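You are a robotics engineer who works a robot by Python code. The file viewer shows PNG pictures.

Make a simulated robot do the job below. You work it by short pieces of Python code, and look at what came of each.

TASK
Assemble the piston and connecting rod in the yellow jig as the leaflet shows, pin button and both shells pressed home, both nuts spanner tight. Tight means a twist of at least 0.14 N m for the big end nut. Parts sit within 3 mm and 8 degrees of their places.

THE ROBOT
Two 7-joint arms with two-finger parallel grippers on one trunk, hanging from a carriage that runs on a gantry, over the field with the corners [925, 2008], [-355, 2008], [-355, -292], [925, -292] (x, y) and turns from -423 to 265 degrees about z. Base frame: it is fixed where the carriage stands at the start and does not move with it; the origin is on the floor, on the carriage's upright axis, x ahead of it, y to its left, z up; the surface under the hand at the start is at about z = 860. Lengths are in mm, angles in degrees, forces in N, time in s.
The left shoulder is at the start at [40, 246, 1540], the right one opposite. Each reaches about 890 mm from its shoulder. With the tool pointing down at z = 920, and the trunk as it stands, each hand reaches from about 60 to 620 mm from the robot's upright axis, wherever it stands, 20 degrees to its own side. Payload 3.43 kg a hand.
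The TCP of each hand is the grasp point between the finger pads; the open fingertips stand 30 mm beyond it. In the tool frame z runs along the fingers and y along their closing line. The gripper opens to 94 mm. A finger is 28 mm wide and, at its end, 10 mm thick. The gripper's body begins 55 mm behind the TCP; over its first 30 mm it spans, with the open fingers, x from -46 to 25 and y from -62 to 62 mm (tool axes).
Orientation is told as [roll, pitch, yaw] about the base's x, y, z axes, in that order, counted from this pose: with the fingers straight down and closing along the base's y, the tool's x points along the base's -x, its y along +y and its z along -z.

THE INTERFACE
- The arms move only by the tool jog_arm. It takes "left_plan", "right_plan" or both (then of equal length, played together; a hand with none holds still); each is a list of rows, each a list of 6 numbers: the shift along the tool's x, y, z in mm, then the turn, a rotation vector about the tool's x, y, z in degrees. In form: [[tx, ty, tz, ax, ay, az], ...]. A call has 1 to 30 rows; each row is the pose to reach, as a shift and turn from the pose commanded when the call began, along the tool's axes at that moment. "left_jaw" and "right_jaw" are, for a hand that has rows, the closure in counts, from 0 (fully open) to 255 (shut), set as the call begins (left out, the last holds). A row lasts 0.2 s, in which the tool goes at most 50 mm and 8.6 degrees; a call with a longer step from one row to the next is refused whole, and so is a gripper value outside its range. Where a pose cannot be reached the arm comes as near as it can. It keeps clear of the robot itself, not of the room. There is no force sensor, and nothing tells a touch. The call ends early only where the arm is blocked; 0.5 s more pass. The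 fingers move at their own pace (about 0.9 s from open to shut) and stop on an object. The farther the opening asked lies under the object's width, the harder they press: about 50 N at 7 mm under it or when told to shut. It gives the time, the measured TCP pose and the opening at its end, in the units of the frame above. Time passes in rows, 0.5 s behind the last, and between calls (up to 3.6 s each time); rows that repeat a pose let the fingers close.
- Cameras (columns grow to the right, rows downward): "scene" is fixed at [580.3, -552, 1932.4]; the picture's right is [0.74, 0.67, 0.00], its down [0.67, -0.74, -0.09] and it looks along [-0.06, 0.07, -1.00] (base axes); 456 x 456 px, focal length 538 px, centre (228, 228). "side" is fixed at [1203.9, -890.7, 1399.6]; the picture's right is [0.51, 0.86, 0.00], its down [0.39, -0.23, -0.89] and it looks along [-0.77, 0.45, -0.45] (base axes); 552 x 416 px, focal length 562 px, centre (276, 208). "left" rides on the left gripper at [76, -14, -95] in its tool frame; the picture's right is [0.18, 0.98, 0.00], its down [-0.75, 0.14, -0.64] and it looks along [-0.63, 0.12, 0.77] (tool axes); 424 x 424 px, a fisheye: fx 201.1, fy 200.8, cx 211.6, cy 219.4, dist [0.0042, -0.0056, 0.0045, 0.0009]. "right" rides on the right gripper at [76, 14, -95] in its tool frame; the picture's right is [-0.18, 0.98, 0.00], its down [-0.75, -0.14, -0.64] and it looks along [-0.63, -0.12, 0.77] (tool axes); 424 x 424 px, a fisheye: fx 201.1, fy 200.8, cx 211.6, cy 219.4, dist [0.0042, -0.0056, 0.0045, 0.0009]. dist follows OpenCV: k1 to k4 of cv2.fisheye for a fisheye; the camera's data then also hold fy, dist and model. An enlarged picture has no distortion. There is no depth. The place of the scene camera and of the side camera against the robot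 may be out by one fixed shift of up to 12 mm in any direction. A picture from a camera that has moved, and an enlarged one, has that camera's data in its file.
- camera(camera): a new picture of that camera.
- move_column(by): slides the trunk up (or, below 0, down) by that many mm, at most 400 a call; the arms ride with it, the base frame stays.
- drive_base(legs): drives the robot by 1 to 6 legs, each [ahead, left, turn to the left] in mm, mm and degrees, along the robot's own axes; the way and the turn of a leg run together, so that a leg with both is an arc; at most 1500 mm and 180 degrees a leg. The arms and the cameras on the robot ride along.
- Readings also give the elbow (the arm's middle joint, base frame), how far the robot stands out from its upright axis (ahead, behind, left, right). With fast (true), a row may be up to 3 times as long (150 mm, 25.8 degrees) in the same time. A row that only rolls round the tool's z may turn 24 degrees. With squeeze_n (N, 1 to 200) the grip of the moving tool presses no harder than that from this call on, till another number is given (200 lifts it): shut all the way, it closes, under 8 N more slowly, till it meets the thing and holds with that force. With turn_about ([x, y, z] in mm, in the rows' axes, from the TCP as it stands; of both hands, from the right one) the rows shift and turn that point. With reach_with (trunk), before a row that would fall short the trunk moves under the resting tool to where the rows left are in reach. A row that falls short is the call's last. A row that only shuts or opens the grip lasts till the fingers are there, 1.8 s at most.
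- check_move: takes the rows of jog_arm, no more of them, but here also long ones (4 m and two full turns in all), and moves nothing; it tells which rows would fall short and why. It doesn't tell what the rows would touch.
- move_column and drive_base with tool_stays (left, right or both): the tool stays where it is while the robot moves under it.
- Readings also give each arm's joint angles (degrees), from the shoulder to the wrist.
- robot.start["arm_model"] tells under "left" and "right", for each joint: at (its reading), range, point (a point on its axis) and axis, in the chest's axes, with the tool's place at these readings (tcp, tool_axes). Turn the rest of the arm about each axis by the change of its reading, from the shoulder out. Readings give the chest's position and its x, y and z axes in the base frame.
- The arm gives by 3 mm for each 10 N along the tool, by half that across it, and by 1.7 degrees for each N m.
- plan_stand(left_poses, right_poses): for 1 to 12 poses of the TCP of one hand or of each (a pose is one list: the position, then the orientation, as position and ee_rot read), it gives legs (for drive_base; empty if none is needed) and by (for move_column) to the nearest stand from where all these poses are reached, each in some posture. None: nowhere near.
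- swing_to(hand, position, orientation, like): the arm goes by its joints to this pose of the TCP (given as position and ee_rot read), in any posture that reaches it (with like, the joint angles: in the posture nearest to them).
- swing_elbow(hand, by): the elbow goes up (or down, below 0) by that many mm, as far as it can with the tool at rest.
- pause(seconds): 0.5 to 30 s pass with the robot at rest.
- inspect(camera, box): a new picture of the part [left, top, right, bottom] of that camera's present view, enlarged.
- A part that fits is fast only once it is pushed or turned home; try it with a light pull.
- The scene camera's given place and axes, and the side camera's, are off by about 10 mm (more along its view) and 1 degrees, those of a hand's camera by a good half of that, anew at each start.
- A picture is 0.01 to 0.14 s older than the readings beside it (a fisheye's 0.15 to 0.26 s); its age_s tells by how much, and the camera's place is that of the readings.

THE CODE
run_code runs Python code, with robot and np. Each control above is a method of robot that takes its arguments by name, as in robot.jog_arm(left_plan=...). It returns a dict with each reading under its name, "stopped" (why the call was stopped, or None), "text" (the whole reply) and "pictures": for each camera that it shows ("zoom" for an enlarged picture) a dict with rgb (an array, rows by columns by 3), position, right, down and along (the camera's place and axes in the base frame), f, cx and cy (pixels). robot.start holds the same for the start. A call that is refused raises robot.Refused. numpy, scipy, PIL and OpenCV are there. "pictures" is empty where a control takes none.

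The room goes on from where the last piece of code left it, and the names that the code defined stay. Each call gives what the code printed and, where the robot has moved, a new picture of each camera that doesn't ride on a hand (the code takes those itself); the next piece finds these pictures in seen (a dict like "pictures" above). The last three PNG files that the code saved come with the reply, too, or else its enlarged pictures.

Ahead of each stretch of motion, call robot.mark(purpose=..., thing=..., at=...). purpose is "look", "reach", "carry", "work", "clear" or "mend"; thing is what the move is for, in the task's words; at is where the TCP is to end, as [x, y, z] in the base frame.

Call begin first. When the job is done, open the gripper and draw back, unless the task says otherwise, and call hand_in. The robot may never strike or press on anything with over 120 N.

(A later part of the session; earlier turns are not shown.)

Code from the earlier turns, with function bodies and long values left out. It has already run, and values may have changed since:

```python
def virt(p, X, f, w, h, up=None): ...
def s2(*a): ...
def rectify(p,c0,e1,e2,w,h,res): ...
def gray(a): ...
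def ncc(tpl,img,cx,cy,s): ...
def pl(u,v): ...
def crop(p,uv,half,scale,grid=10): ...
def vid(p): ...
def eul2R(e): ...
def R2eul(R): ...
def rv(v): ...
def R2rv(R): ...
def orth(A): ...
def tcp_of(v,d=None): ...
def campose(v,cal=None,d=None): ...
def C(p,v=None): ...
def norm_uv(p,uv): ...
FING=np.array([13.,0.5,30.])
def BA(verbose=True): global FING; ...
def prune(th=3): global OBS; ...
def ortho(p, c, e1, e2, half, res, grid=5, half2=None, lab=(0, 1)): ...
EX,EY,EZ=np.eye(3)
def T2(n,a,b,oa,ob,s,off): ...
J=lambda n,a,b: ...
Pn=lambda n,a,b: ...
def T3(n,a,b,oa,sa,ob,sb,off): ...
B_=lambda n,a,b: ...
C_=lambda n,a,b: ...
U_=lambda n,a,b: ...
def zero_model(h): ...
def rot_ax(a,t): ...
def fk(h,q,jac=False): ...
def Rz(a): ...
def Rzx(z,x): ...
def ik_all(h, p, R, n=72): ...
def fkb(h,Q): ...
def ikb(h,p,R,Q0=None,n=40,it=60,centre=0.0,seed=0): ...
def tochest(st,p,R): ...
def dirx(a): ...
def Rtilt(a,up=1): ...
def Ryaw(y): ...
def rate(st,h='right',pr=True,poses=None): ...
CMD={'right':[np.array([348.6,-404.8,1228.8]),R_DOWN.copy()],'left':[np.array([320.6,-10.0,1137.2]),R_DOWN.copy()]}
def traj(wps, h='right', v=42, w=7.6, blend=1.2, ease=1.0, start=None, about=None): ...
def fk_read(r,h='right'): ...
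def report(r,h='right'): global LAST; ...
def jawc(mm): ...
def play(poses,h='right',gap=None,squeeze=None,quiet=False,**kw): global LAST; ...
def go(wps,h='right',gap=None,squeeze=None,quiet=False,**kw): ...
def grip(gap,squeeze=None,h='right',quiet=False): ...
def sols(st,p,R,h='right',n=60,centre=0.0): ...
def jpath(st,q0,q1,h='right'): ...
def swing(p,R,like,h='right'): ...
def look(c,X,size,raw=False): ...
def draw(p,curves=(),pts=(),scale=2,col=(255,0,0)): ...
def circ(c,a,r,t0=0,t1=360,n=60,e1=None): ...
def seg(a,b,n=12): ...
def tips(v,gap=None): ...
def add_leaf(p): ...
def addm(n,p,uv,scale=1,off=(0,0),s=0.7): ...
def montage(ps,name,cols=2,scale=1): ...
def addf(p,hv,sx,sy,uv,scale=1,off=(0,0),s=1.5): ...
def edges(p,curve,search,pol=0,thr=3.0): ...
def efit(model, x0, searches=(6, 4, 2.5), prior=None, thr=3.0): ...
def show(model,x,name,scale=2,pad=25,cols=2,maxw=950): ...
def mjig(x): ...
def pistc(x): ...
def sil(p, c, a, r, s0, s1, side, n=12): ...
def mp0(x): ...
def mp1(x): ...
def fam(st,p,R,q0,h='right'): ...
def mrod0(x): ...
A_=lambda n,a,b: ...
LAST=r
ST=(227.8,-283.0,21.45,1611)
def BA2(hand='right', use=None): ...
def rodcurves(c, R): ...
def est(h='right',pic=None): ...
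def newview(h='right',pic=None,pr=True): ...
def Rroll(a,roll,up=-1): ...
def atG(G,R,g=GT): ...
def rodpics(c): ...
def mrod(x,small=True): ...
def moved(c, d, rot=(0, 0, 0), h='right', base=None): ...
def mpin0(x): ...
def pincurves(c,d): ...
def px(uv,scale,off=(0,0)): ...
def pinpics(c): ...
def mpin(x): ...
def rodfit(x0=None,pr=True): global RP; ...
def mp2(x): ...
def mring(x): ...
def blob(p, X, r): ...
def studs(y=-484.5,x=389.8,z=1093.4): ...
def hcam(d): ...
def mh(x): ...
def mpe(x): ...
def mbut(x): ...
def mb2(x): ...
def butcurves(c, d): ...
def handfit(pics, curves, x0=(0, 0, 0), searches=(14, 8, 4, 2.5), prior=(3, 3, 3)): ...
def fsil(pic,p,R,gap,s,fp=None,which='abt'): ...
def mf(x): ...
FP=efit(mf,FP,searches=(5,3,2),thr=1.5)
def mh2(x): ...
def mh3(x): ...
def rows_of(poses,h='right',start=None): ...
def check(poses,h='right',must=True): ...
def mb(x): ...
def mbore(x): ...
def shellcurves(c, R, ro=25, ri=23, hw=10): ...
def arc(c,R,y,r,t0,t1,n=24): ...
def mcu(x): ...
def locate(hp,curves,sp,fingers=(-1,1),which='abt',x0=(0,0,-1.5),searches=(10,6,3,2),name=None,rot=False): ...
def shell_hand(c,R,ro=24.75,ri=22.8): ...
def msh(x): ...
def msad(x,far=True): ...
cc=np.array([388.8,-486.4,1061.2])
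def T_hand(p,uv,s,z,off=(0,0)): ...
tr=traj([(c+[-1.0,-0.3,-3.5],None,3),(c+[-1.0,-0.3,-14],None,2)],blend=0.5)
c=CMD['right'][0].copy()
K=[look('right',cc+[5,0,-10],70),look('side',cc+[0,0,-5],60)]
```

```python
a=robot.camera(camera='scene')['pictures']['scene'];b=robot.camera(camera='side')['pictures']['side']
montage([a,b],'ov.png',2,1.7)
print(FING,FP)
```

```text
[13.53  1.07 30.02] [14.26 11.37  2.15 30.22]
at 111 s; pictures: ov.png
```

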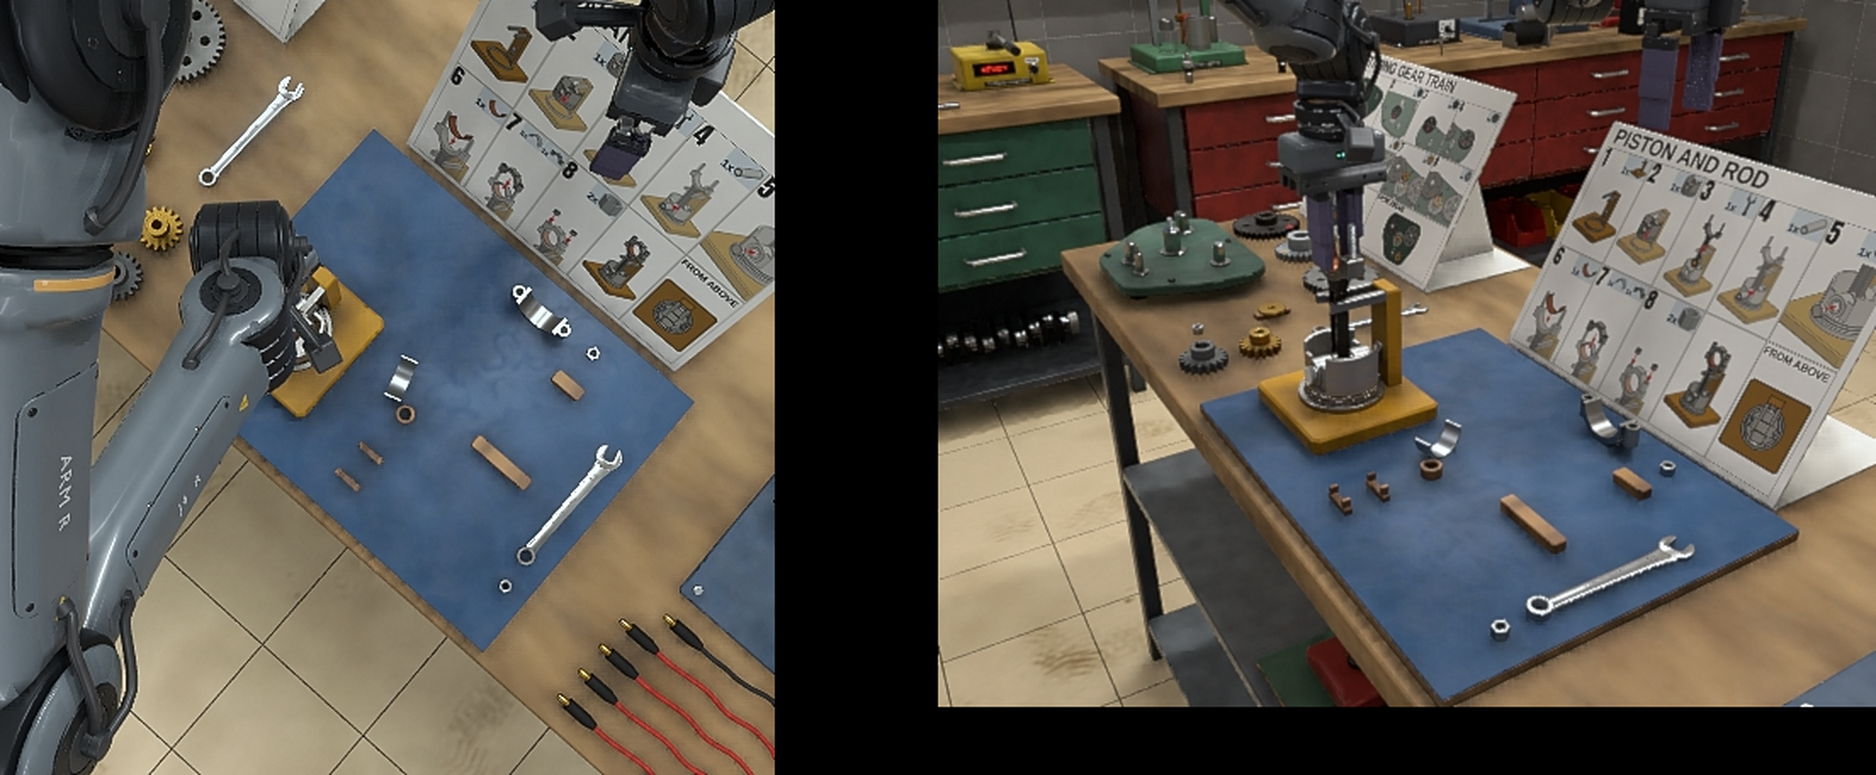

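```python
def zz(cam,box): return robot.inspect(camera=cam,box=[int(v) for v in box])['pictures']['zoom']
ims=[zz('side',[330,150,422,219]),zz('side',[370,175,462,244]),zz('side',[415,200,507,269]),zz('scene',[262,75,338,151]),zz('scene',[296,88,372,164]),zz('scene',[332,118,408,194])]
montage(ims,'lf.png',3,1.15)
sS=look('scene',(520,-445,885),70);sD=look('side',(520,-445,885),70);kS=look('scene',(590,-281,895),100);kD=look('side',(590,-281,890),100)
montage([sS,sD,kS,kD],'parts.png',2,1.6)
```

```text
at 111 s; pictures: lf.png, parts.png
```

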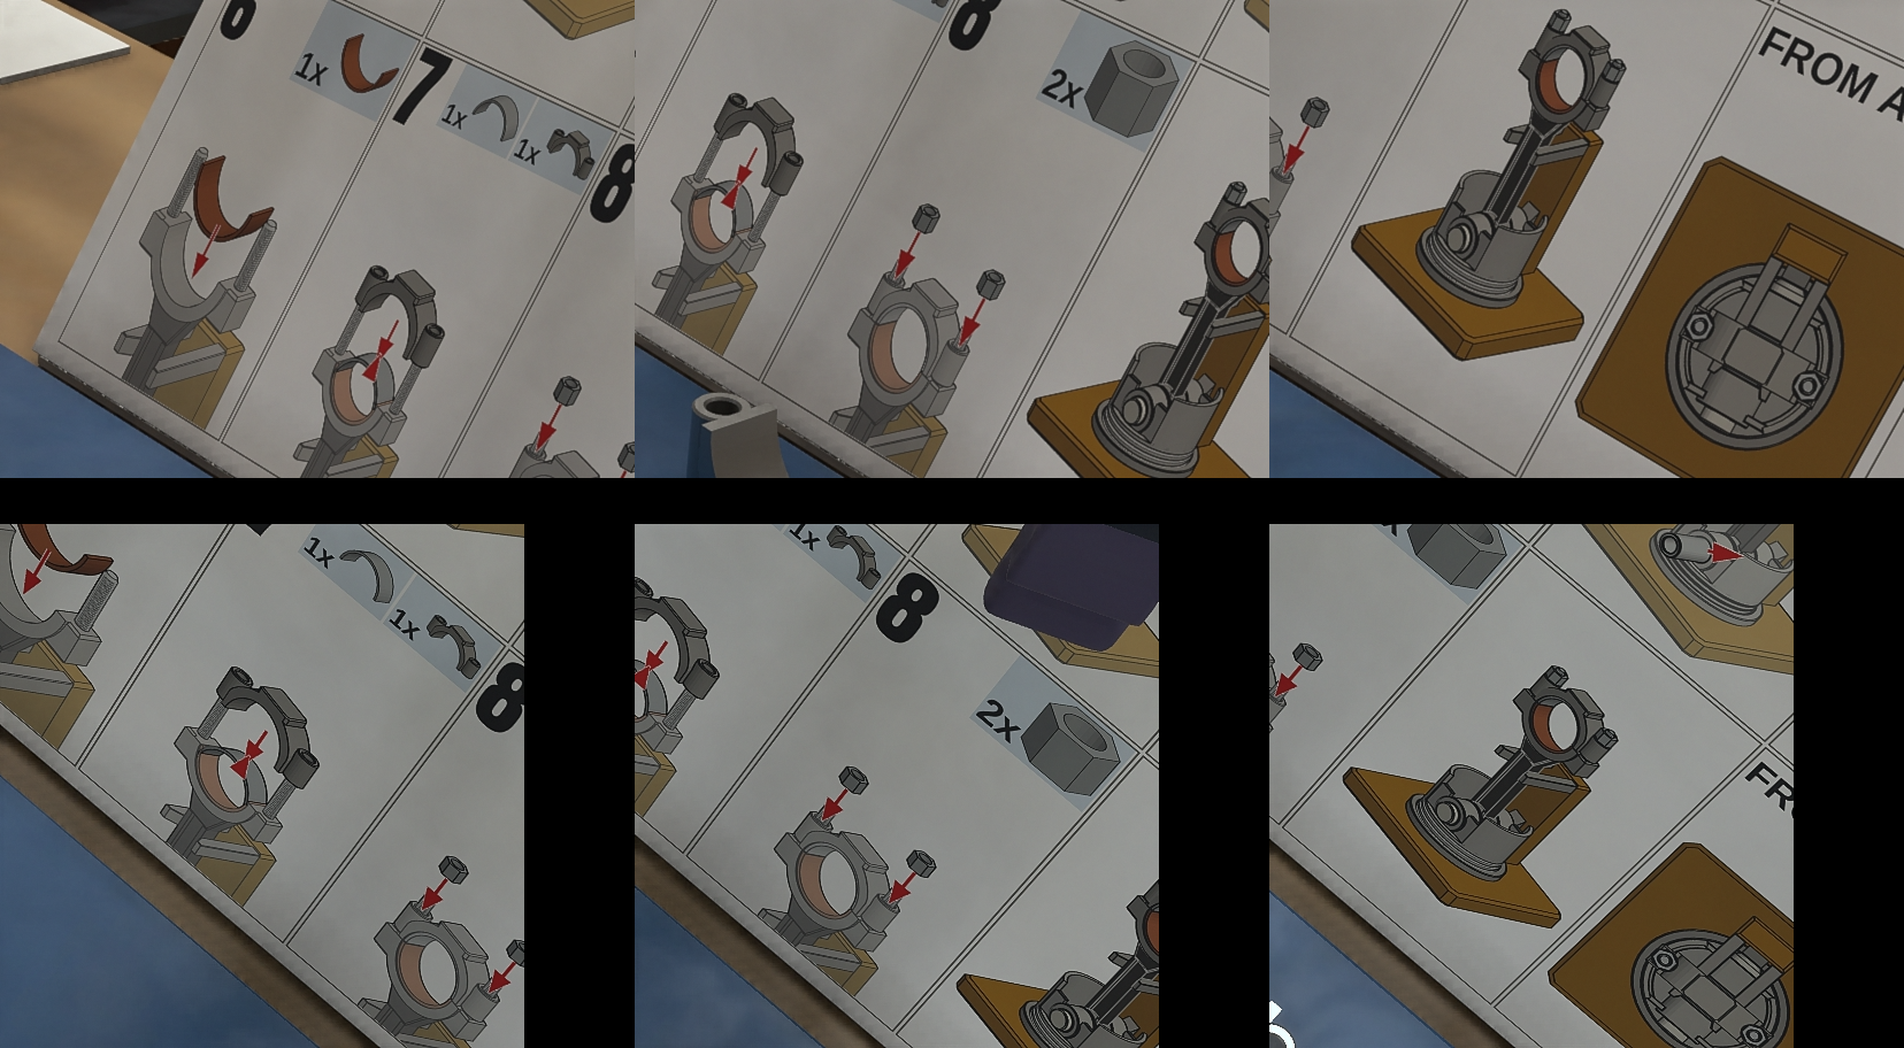

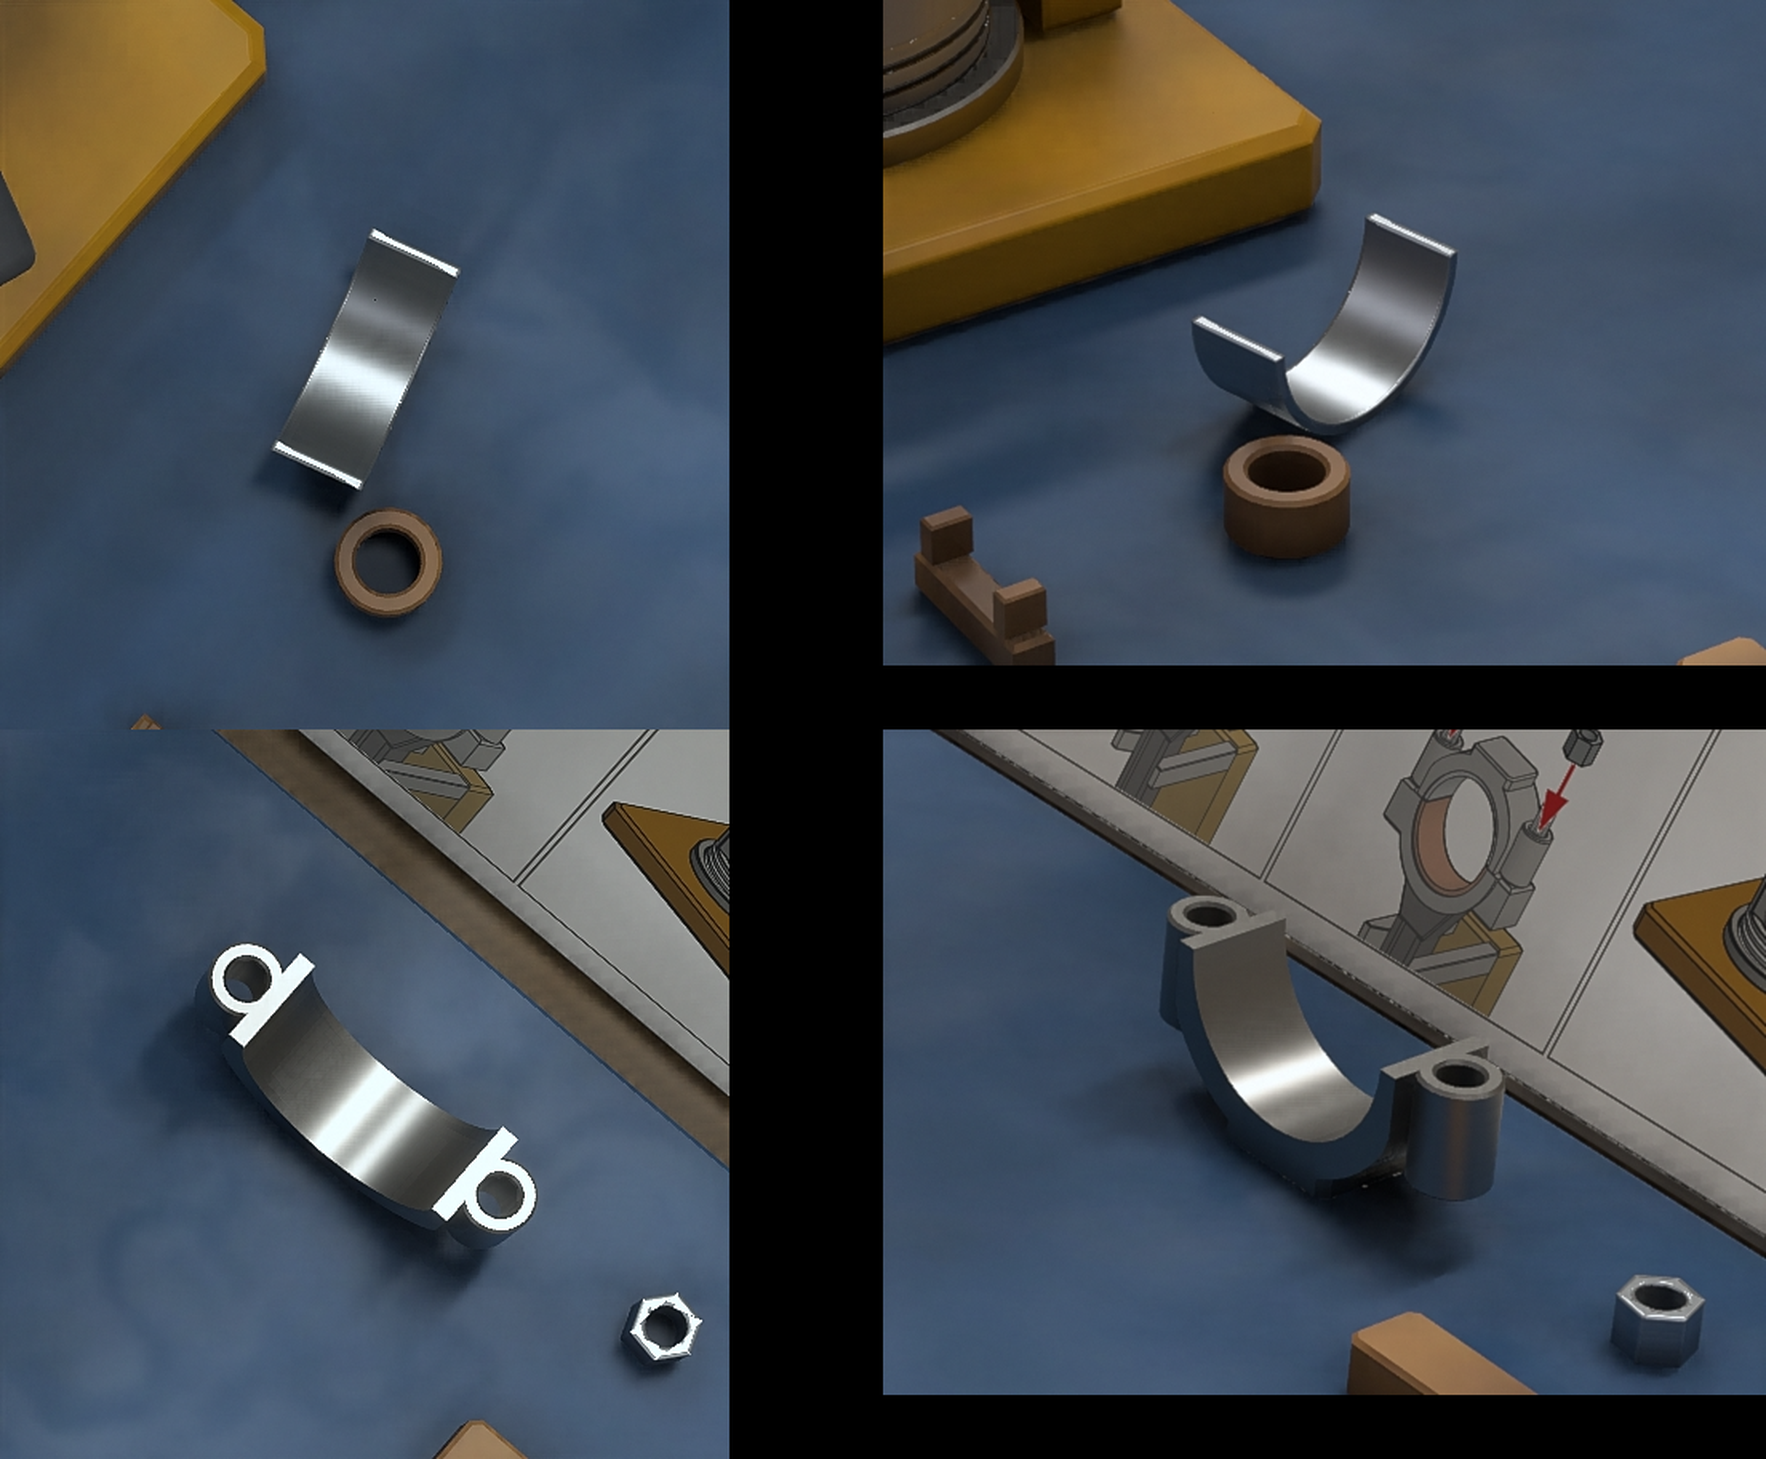

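```python
def mst(x):
    c=x[:3];R=Rz(x[3])@rv([0,x[4],0]);ro,ri,hw=24.75,22.8,10;u,w,n=R.T;o=[]
    for s in(-1,1):
        o+=[(sS,seg(c+u*s*ro-w*8,c+u*s*ro+w*8)),(sS,seg(c+u*s*ri-w*8,c+u*s*ri+w*8)),(sS,arc(c,R,s*hw,ri+1,30,150))]
    o+=[(sD,seg(c-u*ri-w*8,c-u*ri+w*8)),(sD,seg(c+u*ro-w*8,c+u*ro+w*8)),(sD,arc(c,R,hw,ri,5,60)),(sD,arc(c,R,-hw,ro,10,120)),(sD,arc(c,R,hw,ro,130,175))]
    return o
xst=efit(mst,[520,-445,894.6,106.8,0]);show(mst,xst,'f1.png',maxw=700)
def mcap(x):
    c=x[:3];R=Rz(x[3]);u,w,n=R.T;o=[];hs,ri,hw,rb,rh=x[4:9]
    for s in(-1,1):
        o+=[(kS,circ(c+u*s*hs,EZ,rh)),(kS,seg(c+u*s*ri-w*9,c+u*s*ri+w*9)),(kD,circ(c+u*s*hs,EZ,rh)),(kS,arc(c,R,s*hw,ri,30,150)),(kD,arc(c,R,s*hw,ri,100,175))]
        o+=[(kD,sil(kD,c+u*s*hs,EZ,rb,-17,-3,s))]
    o+=[(kD,seg(c-u*ri-w*9,c-u*ri+w*9))]
    return o
xcap=efit(mcap,[590.3,-281.35,904.7,0.2,33.6,25.1,11,7.5,4.7]);show(mcap,xcap,'f2.png',maxw=900)
print(LAST['left_position'],LAST['left_ee_rot'],LAST['left_joint angles'],LAST['left_elbow'])
Rs=Ryaw(xst[3]);p0=CMD['right'][0]
for P_,R_ in [((390,-486,1128),Ryaw(180)),((520,-445,902),Rs),((590.3,-281.3,940),Ryaw(180)),((590.3,-281.3,910),Ryaw(180))]:
    print(P_,fam(ST,np.array(P_,float),R_,LAST['right_joint angles']))
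r=robot.check_move(right_plan=rows_of([(np.array([390,-486,1128.]),Ryaw(180)),(np.array([430,-475,1128.]),Ryaw(170)),(np.array([520,-445,960.]),Rs),(np.array([520,-445,902.]),Rs),(np.array([520,-445,945.]),Rs),(np.array([590.3,-281.3,945.]),Ryaw(180)),(np.array([590.3,-281.3,910.]),Ryaw(180))]));print(r['text'])
```

```text
fit [ 520.03 -444.79  894.74  106.8    -0.09] sd [0.09 0.09 0.13 0.21 0.26] n 155 med 0.60
fit [ 590.27 -281.2   905.03   -0.03   33.68   25.03   11.1     7.66    4.86] sd [0.03 0.04 0.05 0.06 0.04 0.05 0.04 0.08 0.03] n 374 med 0.08
[529.2, -175.4, 1209.9] [0.0, -0.1, 21.4] [1.5, -0.7, -43.0, 113.8, 1.3, -115.4, 41.8] [215.4, -50.8, 1274.7]
(390, -486, 1128)   4 [ -62   16    6  140  -47  -72 -101] elbow [ 138 -688 1431]
(520, -445, 902)  56 [ 23  45 -91  87 -28 -37  24] elbow [ 530 -664 1371]
(590.3, -281.3, 940)  36 [  44   24 -100   75  -48  -32  -27] elbow [ 599 -520 1375]
(590.3, -281.3, 910)  42 [ 14  19 -52  68 -41 -54 -73] elbow [ 478 -544 1297]
every row is in reach
at 111 s; pictures: scene, side, f1.png, f2.png
```

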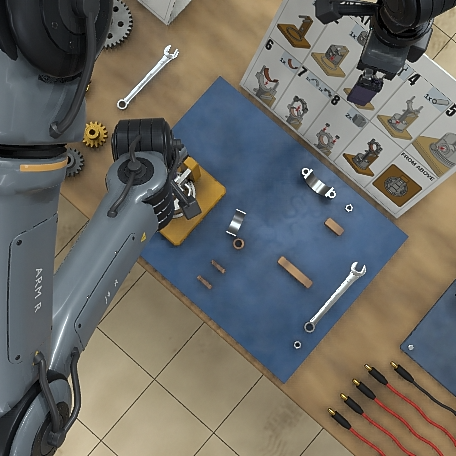

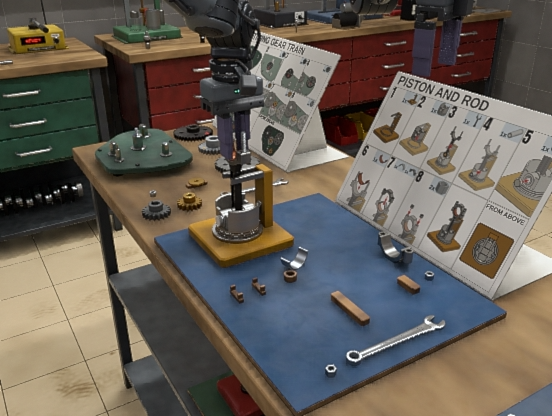

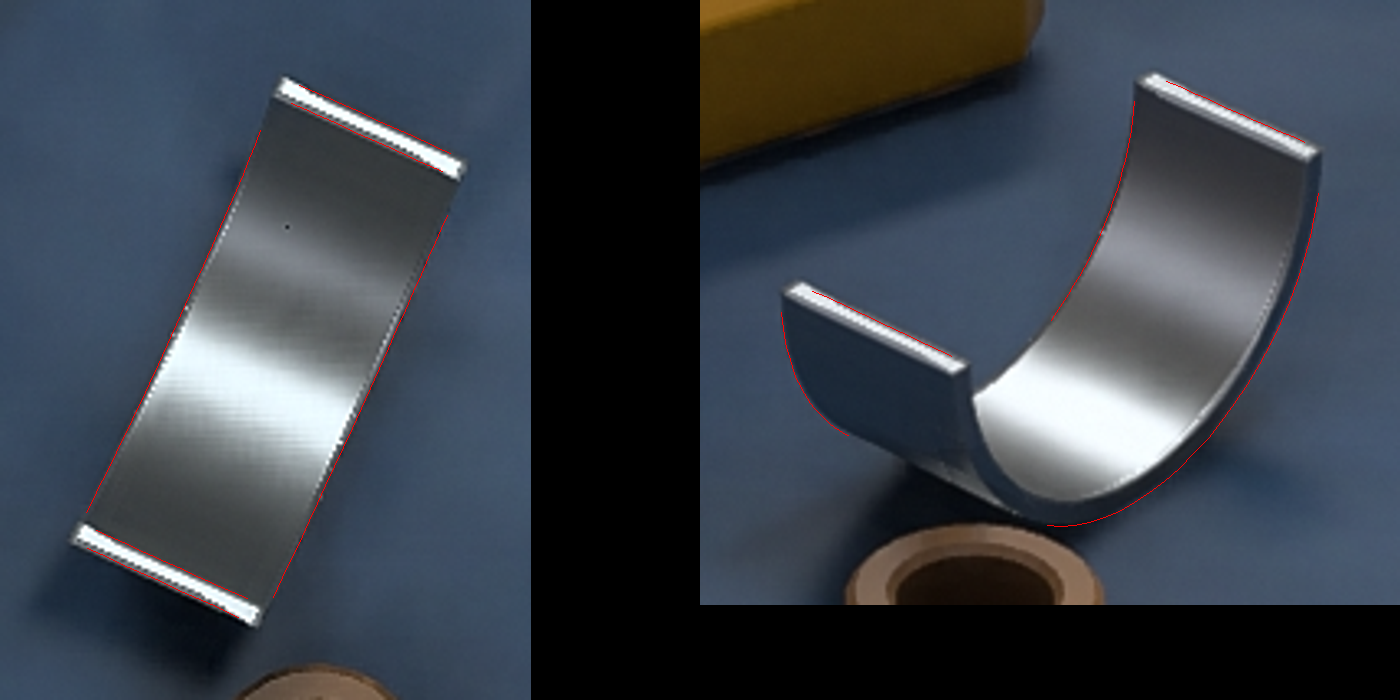

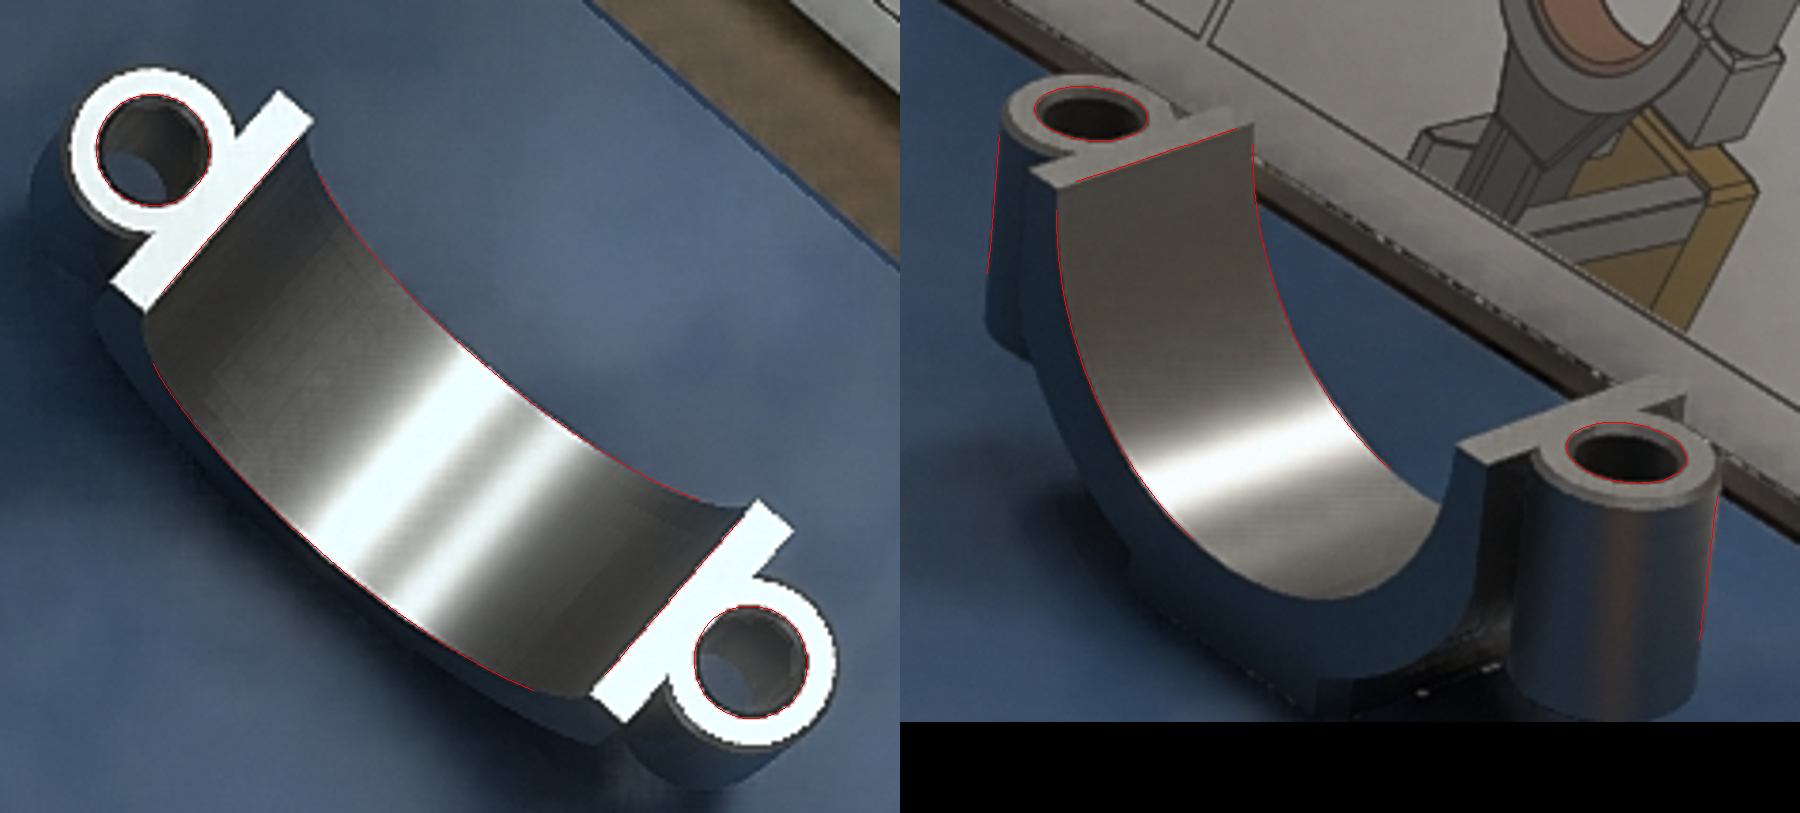

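```python
Rs=Ryaw(106.8);R0_=CMD['right'][1]
wp=[((391,-486.2,1076),R0_,14),((402,-486.2,1099),R0_,28),((458,-485,1099),R0_,42),((500,-462,1040),Ryaw(150),45),((520,-444.8,960),Rs,45),((520,-444.8,925),Rs,22)]
tr=traj(wp);print(len(tr));check(tr)
robot.mark(purpose='clear',thing='copper shell',at=[402,-486,1099])
grip(38,60,quiet=True)
robot.mark(purpose='reach',thing='steel shell',at=[520,-444.8,902])
play(tr)
hp=newview();hz=look('right',xst[:3]-[0,0,8],80);sp=look('side',(520,-445,895),80)
Rst=Rz(106.8)
T=locate(hz,shell_hand(xst[:3],Rst),sp,name='loc.png')
montage([hp,hz,sp],'v.png',3,1.2)
```

```text
16
every row is in reach
t 115.4 stop None cmd [ 520.  -444.8  925. ] read-cmd [-0.1  3.5  2.5] fk-cmd [0.02 3.92 1.13] rot [ 0.   0.  -0.1] gap 38.6
   q [18.6, 48.1, -82.6, 92.4, -32.8, -41.3, 22.2] elbow [515.7, -682.4, 1378.1] chest [228.1, -281.9, 1609.2]
r39 est [ 519.88 -441.73  926.9 ] est-cmd [-0.12  3.07  1.9 ] [0.02 0.   0.  ]
fit [ 0.72 -0.75 -0.52] sd [0.06 0.07 0.11] n 85 med 0.39
TCP [ 520.6  -442.49  926.38] minus cmd [0.6  2.31 1.38]
at 115 s; pictures: scene, side, loc.png, v.png
```

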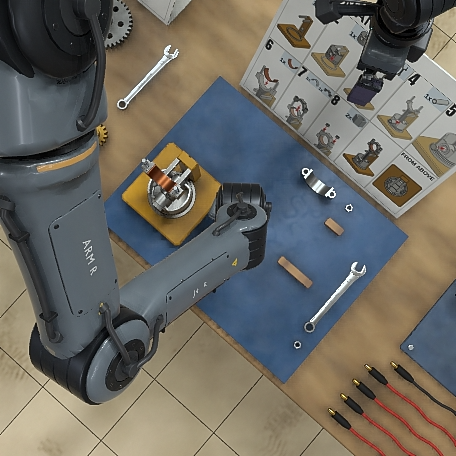

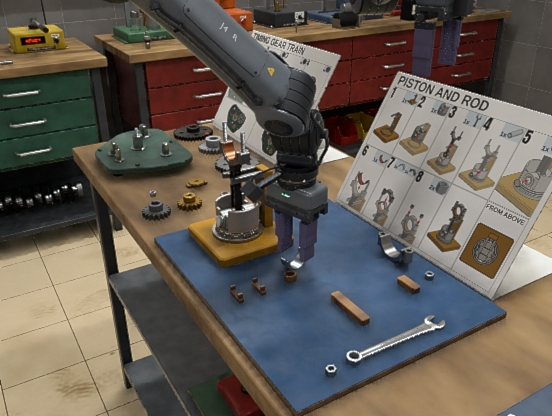

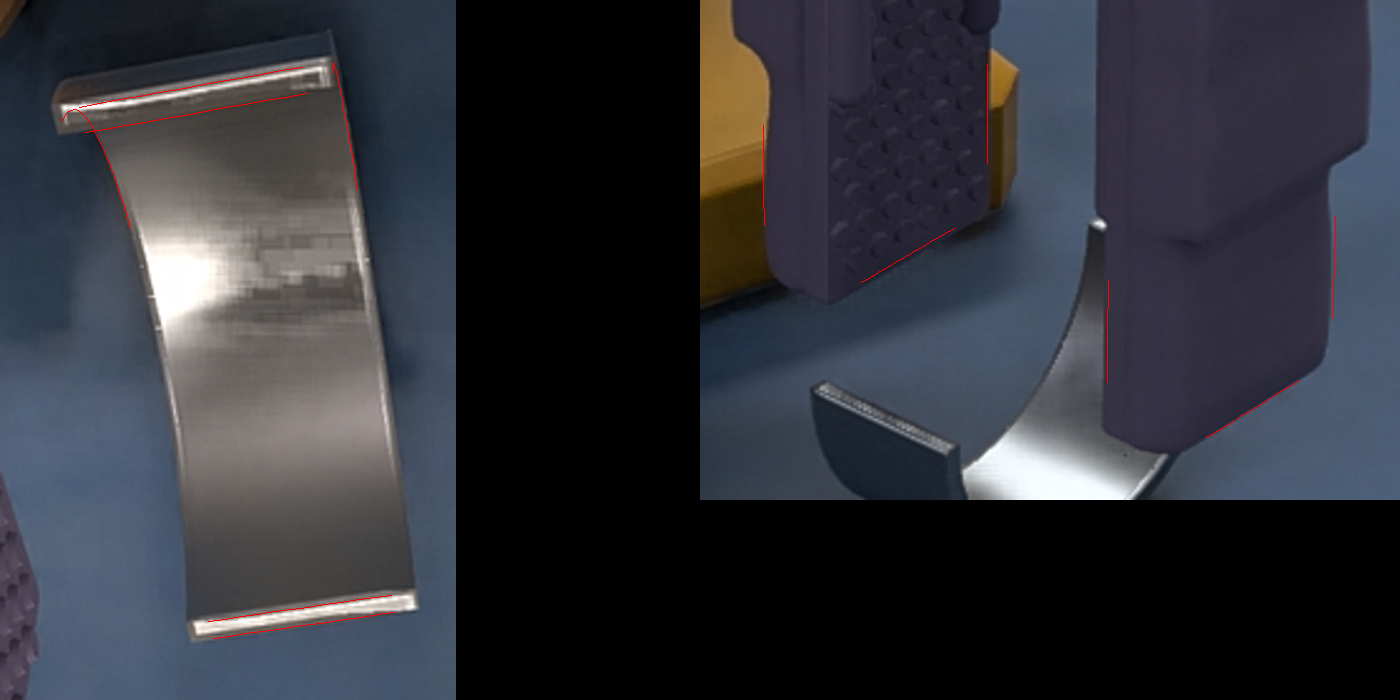

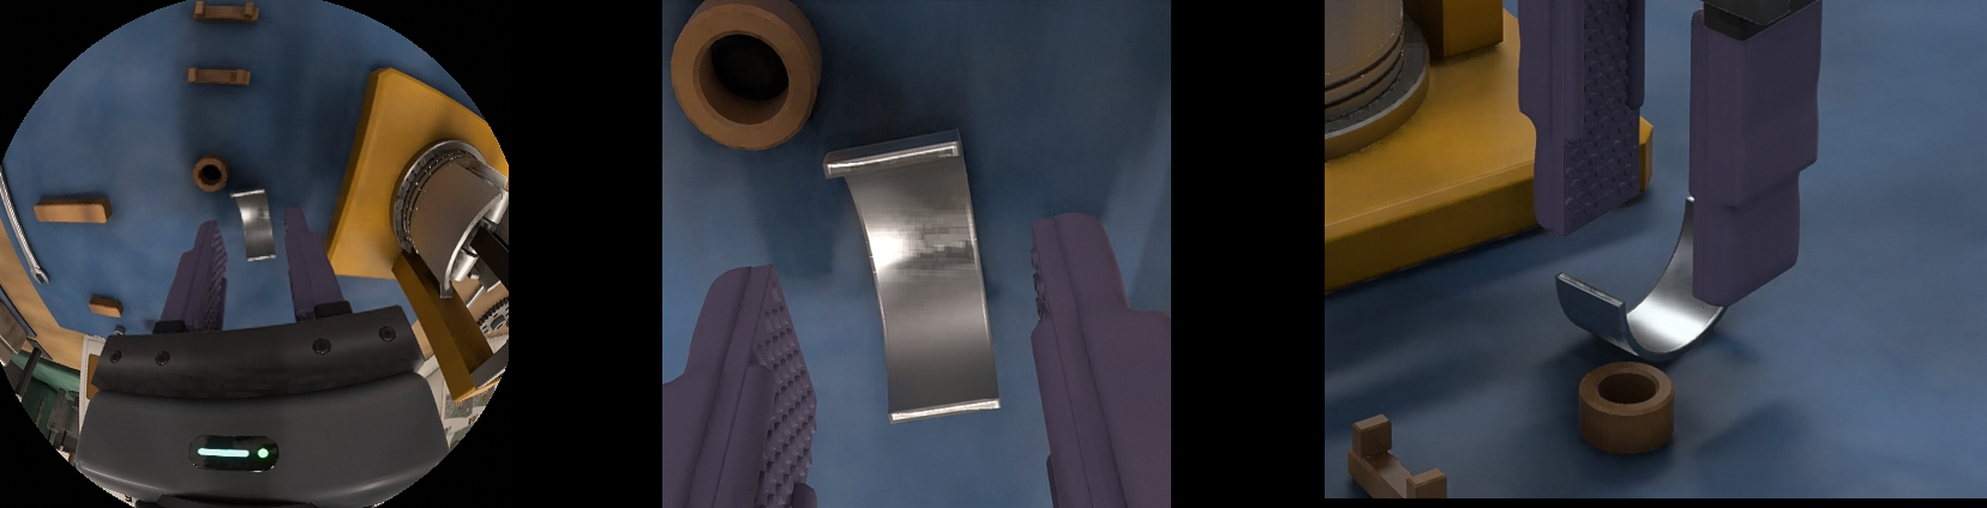

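```python
tgt=CMD['right'][0]+np.array([520.0,-444.8,902.4])-T
go([(tgt+[0,0,6],Rs,20),(tgt,Rs,8)])
hp=newview();hz=look('right',xst[:3]-[0,0,8],80);sp=look('side',(520,-445,885),70)
T=locate(hz,shell_hand(xst[:3],Rst),sp,name='loc.png',x0=(0.5,-0.7,-0.8))
```

```text
t 116.3 stop None cmd [ 519.4  -447.11  901.02] read-cmd [-1.1   1.81  1.08] fk-cmd [-0.93  2.84  0.1 ] rot [0. 0. 0.] gap 38.6
   q [17.8, 45.6, -83.6, 86.8, -29.3, -39.0, 19.1] elbow [512.8, -674.0, 1364.0] chest [228.1, -281.9, 1609.2]
r40 est [ 518.13 -445.25  901.58] est-cmd [-1.27  1.86  0.55] [0.02 0.   0.1 ]
fit [1.69 0.14 0.49] sd [0.06 0.08 0.13] n 71 med 0.30
TCP [ 519.82 -445.11  902.07] minus cmd [0.42 2.   1.05]
at 116 s; pictures: scene, side, loc.png
```

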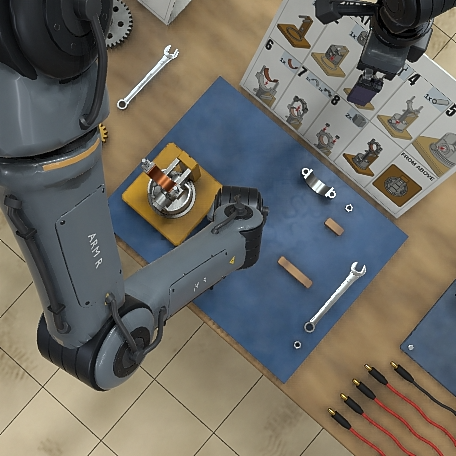

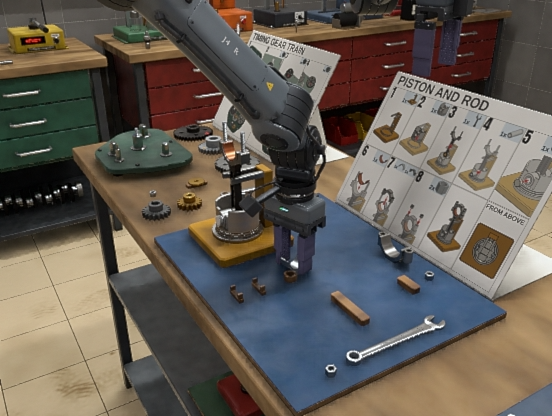

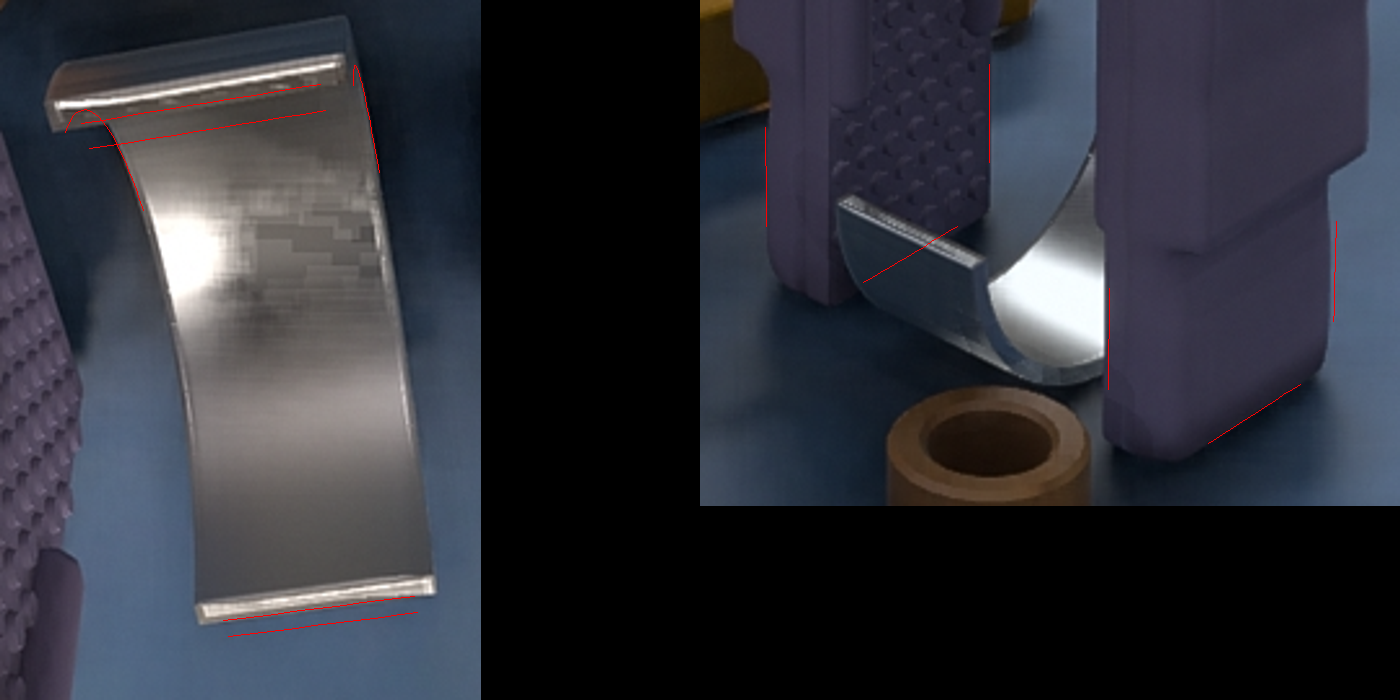

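```python
hp=newview();hz=look('right',xst[:3]-[0,0,8],80);sp=look('side',(520,-445,885),70)
T=locate(None,None,sp,name='loc1.png',x0=(0.7,-0.7,-0.5),which='ab',searches=(4,2))
T=locate(hz,shell_hand(xst[:3],Rst),sp,name='loc.png',x0=(0.7,-0.7,-0.5),which='ab',searches=(3,2))
```

```text
r41 est [ 518.13 -445.25  901.58] est-cmd [-1.27  1.86  0.55] [0.02 0.   0.1 ]
fit [ 1.1  -0.18 -0.5 ] sd [1.7  1.15 2.  ] n 22 med 0.11
TCP [ 519.22 -445.43  901.08] minus cmd [-0.17  1.68  0.05]
fit [ 0.82 -0.03 -1.08] sd [0.09 0.12 0.27] n 37 med 0.24
TCP [ 518.95 -445.28  900.49] minus cmd [-0.45  1.83 -0.53]
at 116 s; pictures: loc1.png, loc.png
```

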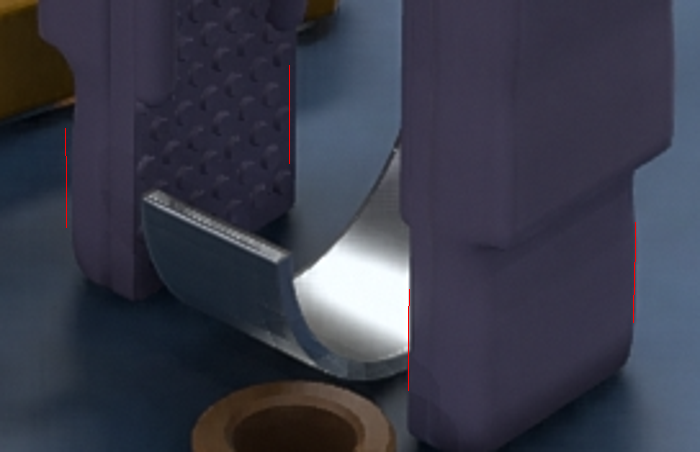

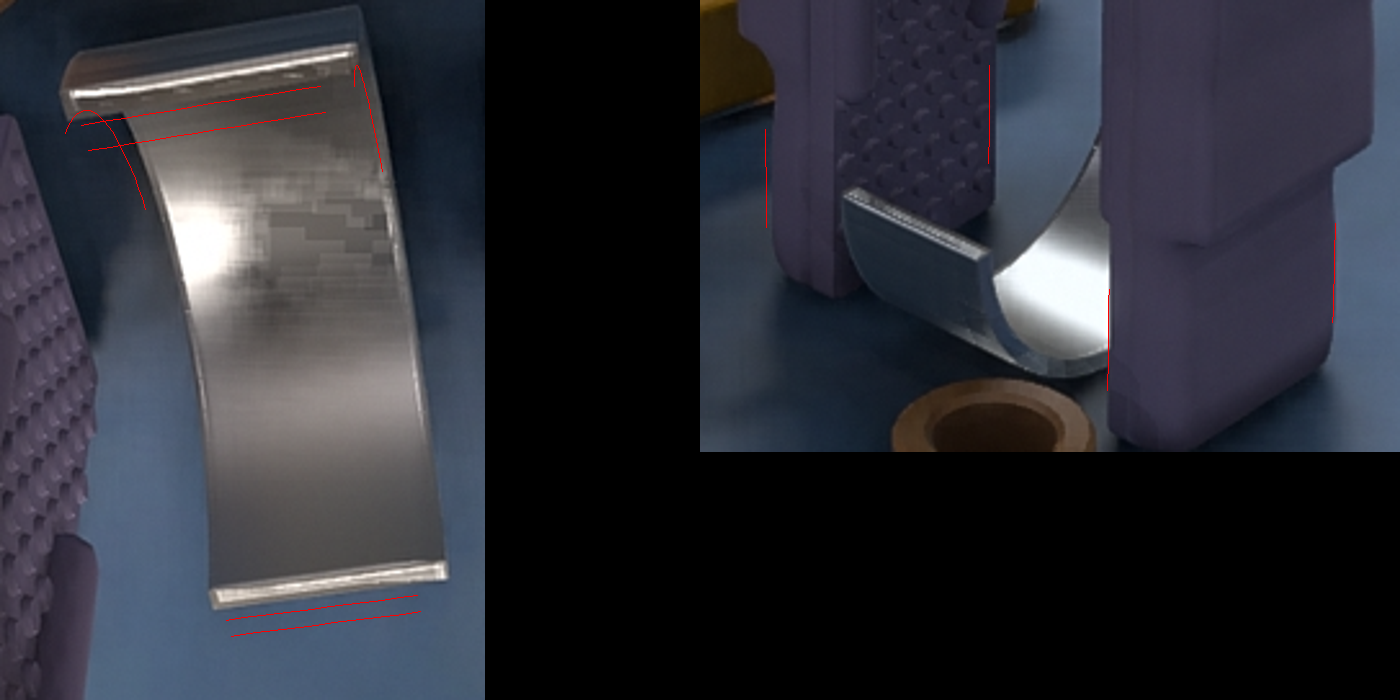

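```python
Rc=Ryaw(180)
p0=CMD['right'][0].copy()
wp=[(p0+[0,0,14],Rs,18),(p0+[4,14,48],Ryaw(115),36),((585,-300,960),Ryaw(174),42),((590.3,-281.2,952),Rc,22),((590.3,-281.2,943),Rc,8)]
tr=traj(wp);print(len(tr));check(tr)
r=grip(0,20)
hp=newview();hz=look('right',xst[:3]-[0,0,8],80);sp=look('side',(520,-445,885),70)
montage([hz,sp],'v.png',2,1.5)
```

```text
13
every row is in reach
t 118.1 stop None cmd [ 519.4  -447.11  901.02] read-cmd [-1.3   1.81  0.98] fk-cmd [-0.94  2.91  0.08] rot [0. 0. 0.] gap 19.6
   q [17.8, 45.6, -83.6, 86.8, -29.3, -39.0, 19.1] elbow [512.8, -674.0, 1364.0] chest [228.1, -281.9, 1609.2]
r42 est [ 517.98 -445.2   901.5 ] est-cmd [-1.42  1.92  0.48] [0.02 0.   0.11]
at 118 s; pictures: scene, side, v.png
```

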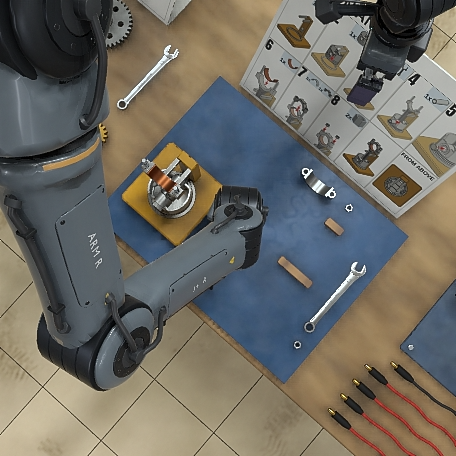

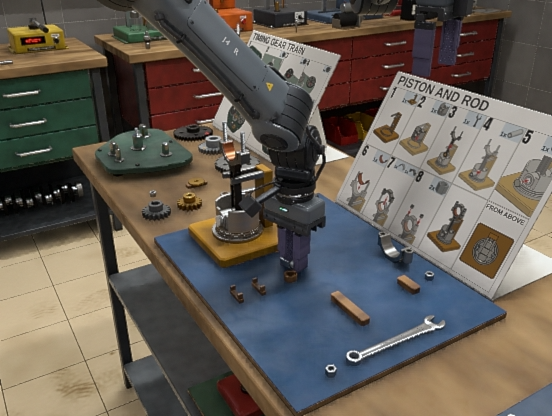

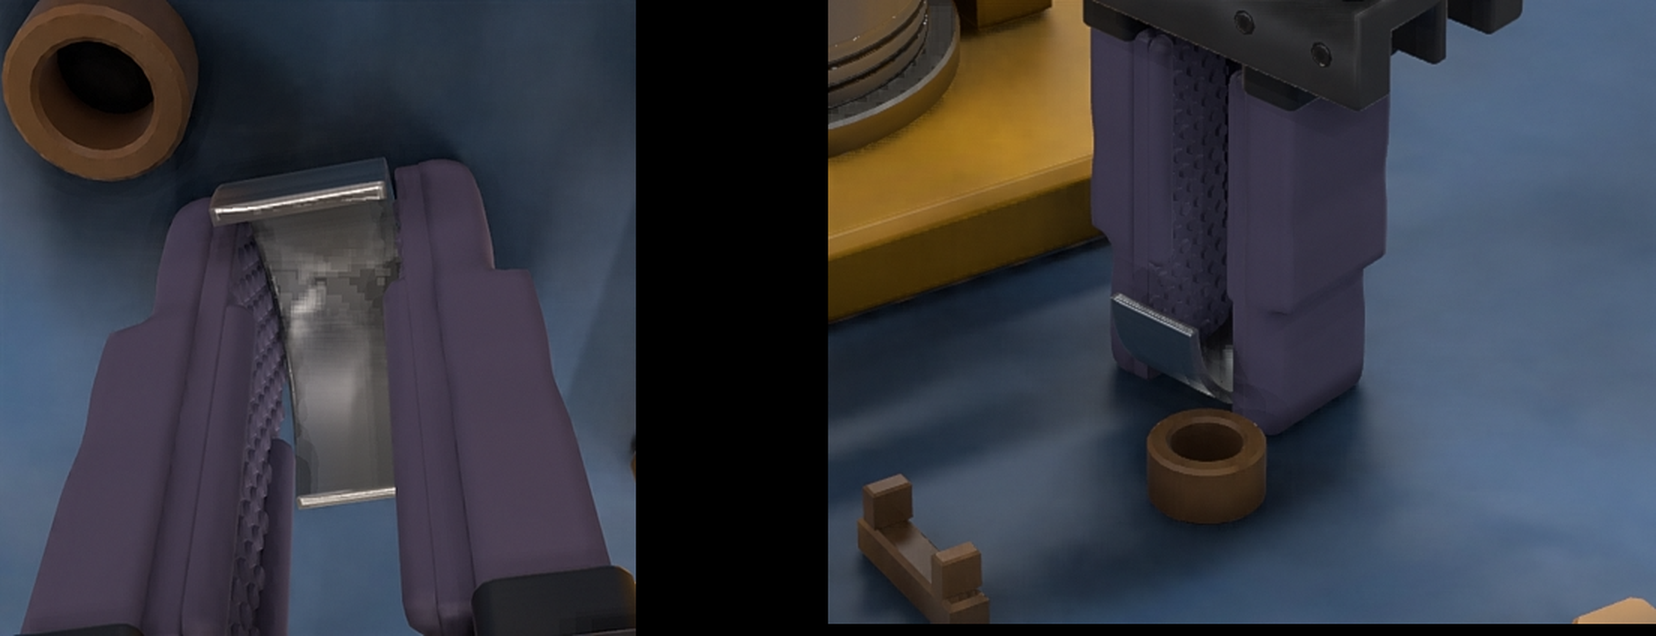

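```python
wp=[(p0+[0,0,14],Rs,18),(p0+[4,14,48],Ryaw(115),36),((585,-300,958),Ryaw(174),42),((590.3,-282,946),Rc,22),((590.3,-282,935),Rc,7)]
tr=traj(wp)
robot.mark(purpose='carry',thing='steel shell',at=[590.3,-281.2,914])
play(tr)
hp=newview();hz=look('right',(590.3,-281.2,905),100);sp=look('side',(590,-281,905),100);sc=look('scene',(590,-281,905),100)
montage([hp,hz,sp,sc],'v.png',2,1.6)
```

```text
t 121.2 stop None cmd [ 590.3 -282.   935. ] read-cmd [-1.   2.5  2.3] fk-cmd [-2.03  2.98  0.98] rot [ 0.1 -0.2  0. ] gap 19.6
   q [40.4, 24.5, -95.1, 74.0, -48.1, -34.4, -30.3] elbow [588.2, -526.9, 1363.4] chest [228.0, -281.8, 1609.9]
r43 est [ 588.55 -280.17  936.59] est-cmd [-1.75  1.83  1.59] [ 0.15 -0.25 -0.05]
at 121 s; pictures: scene, side, v.png
```

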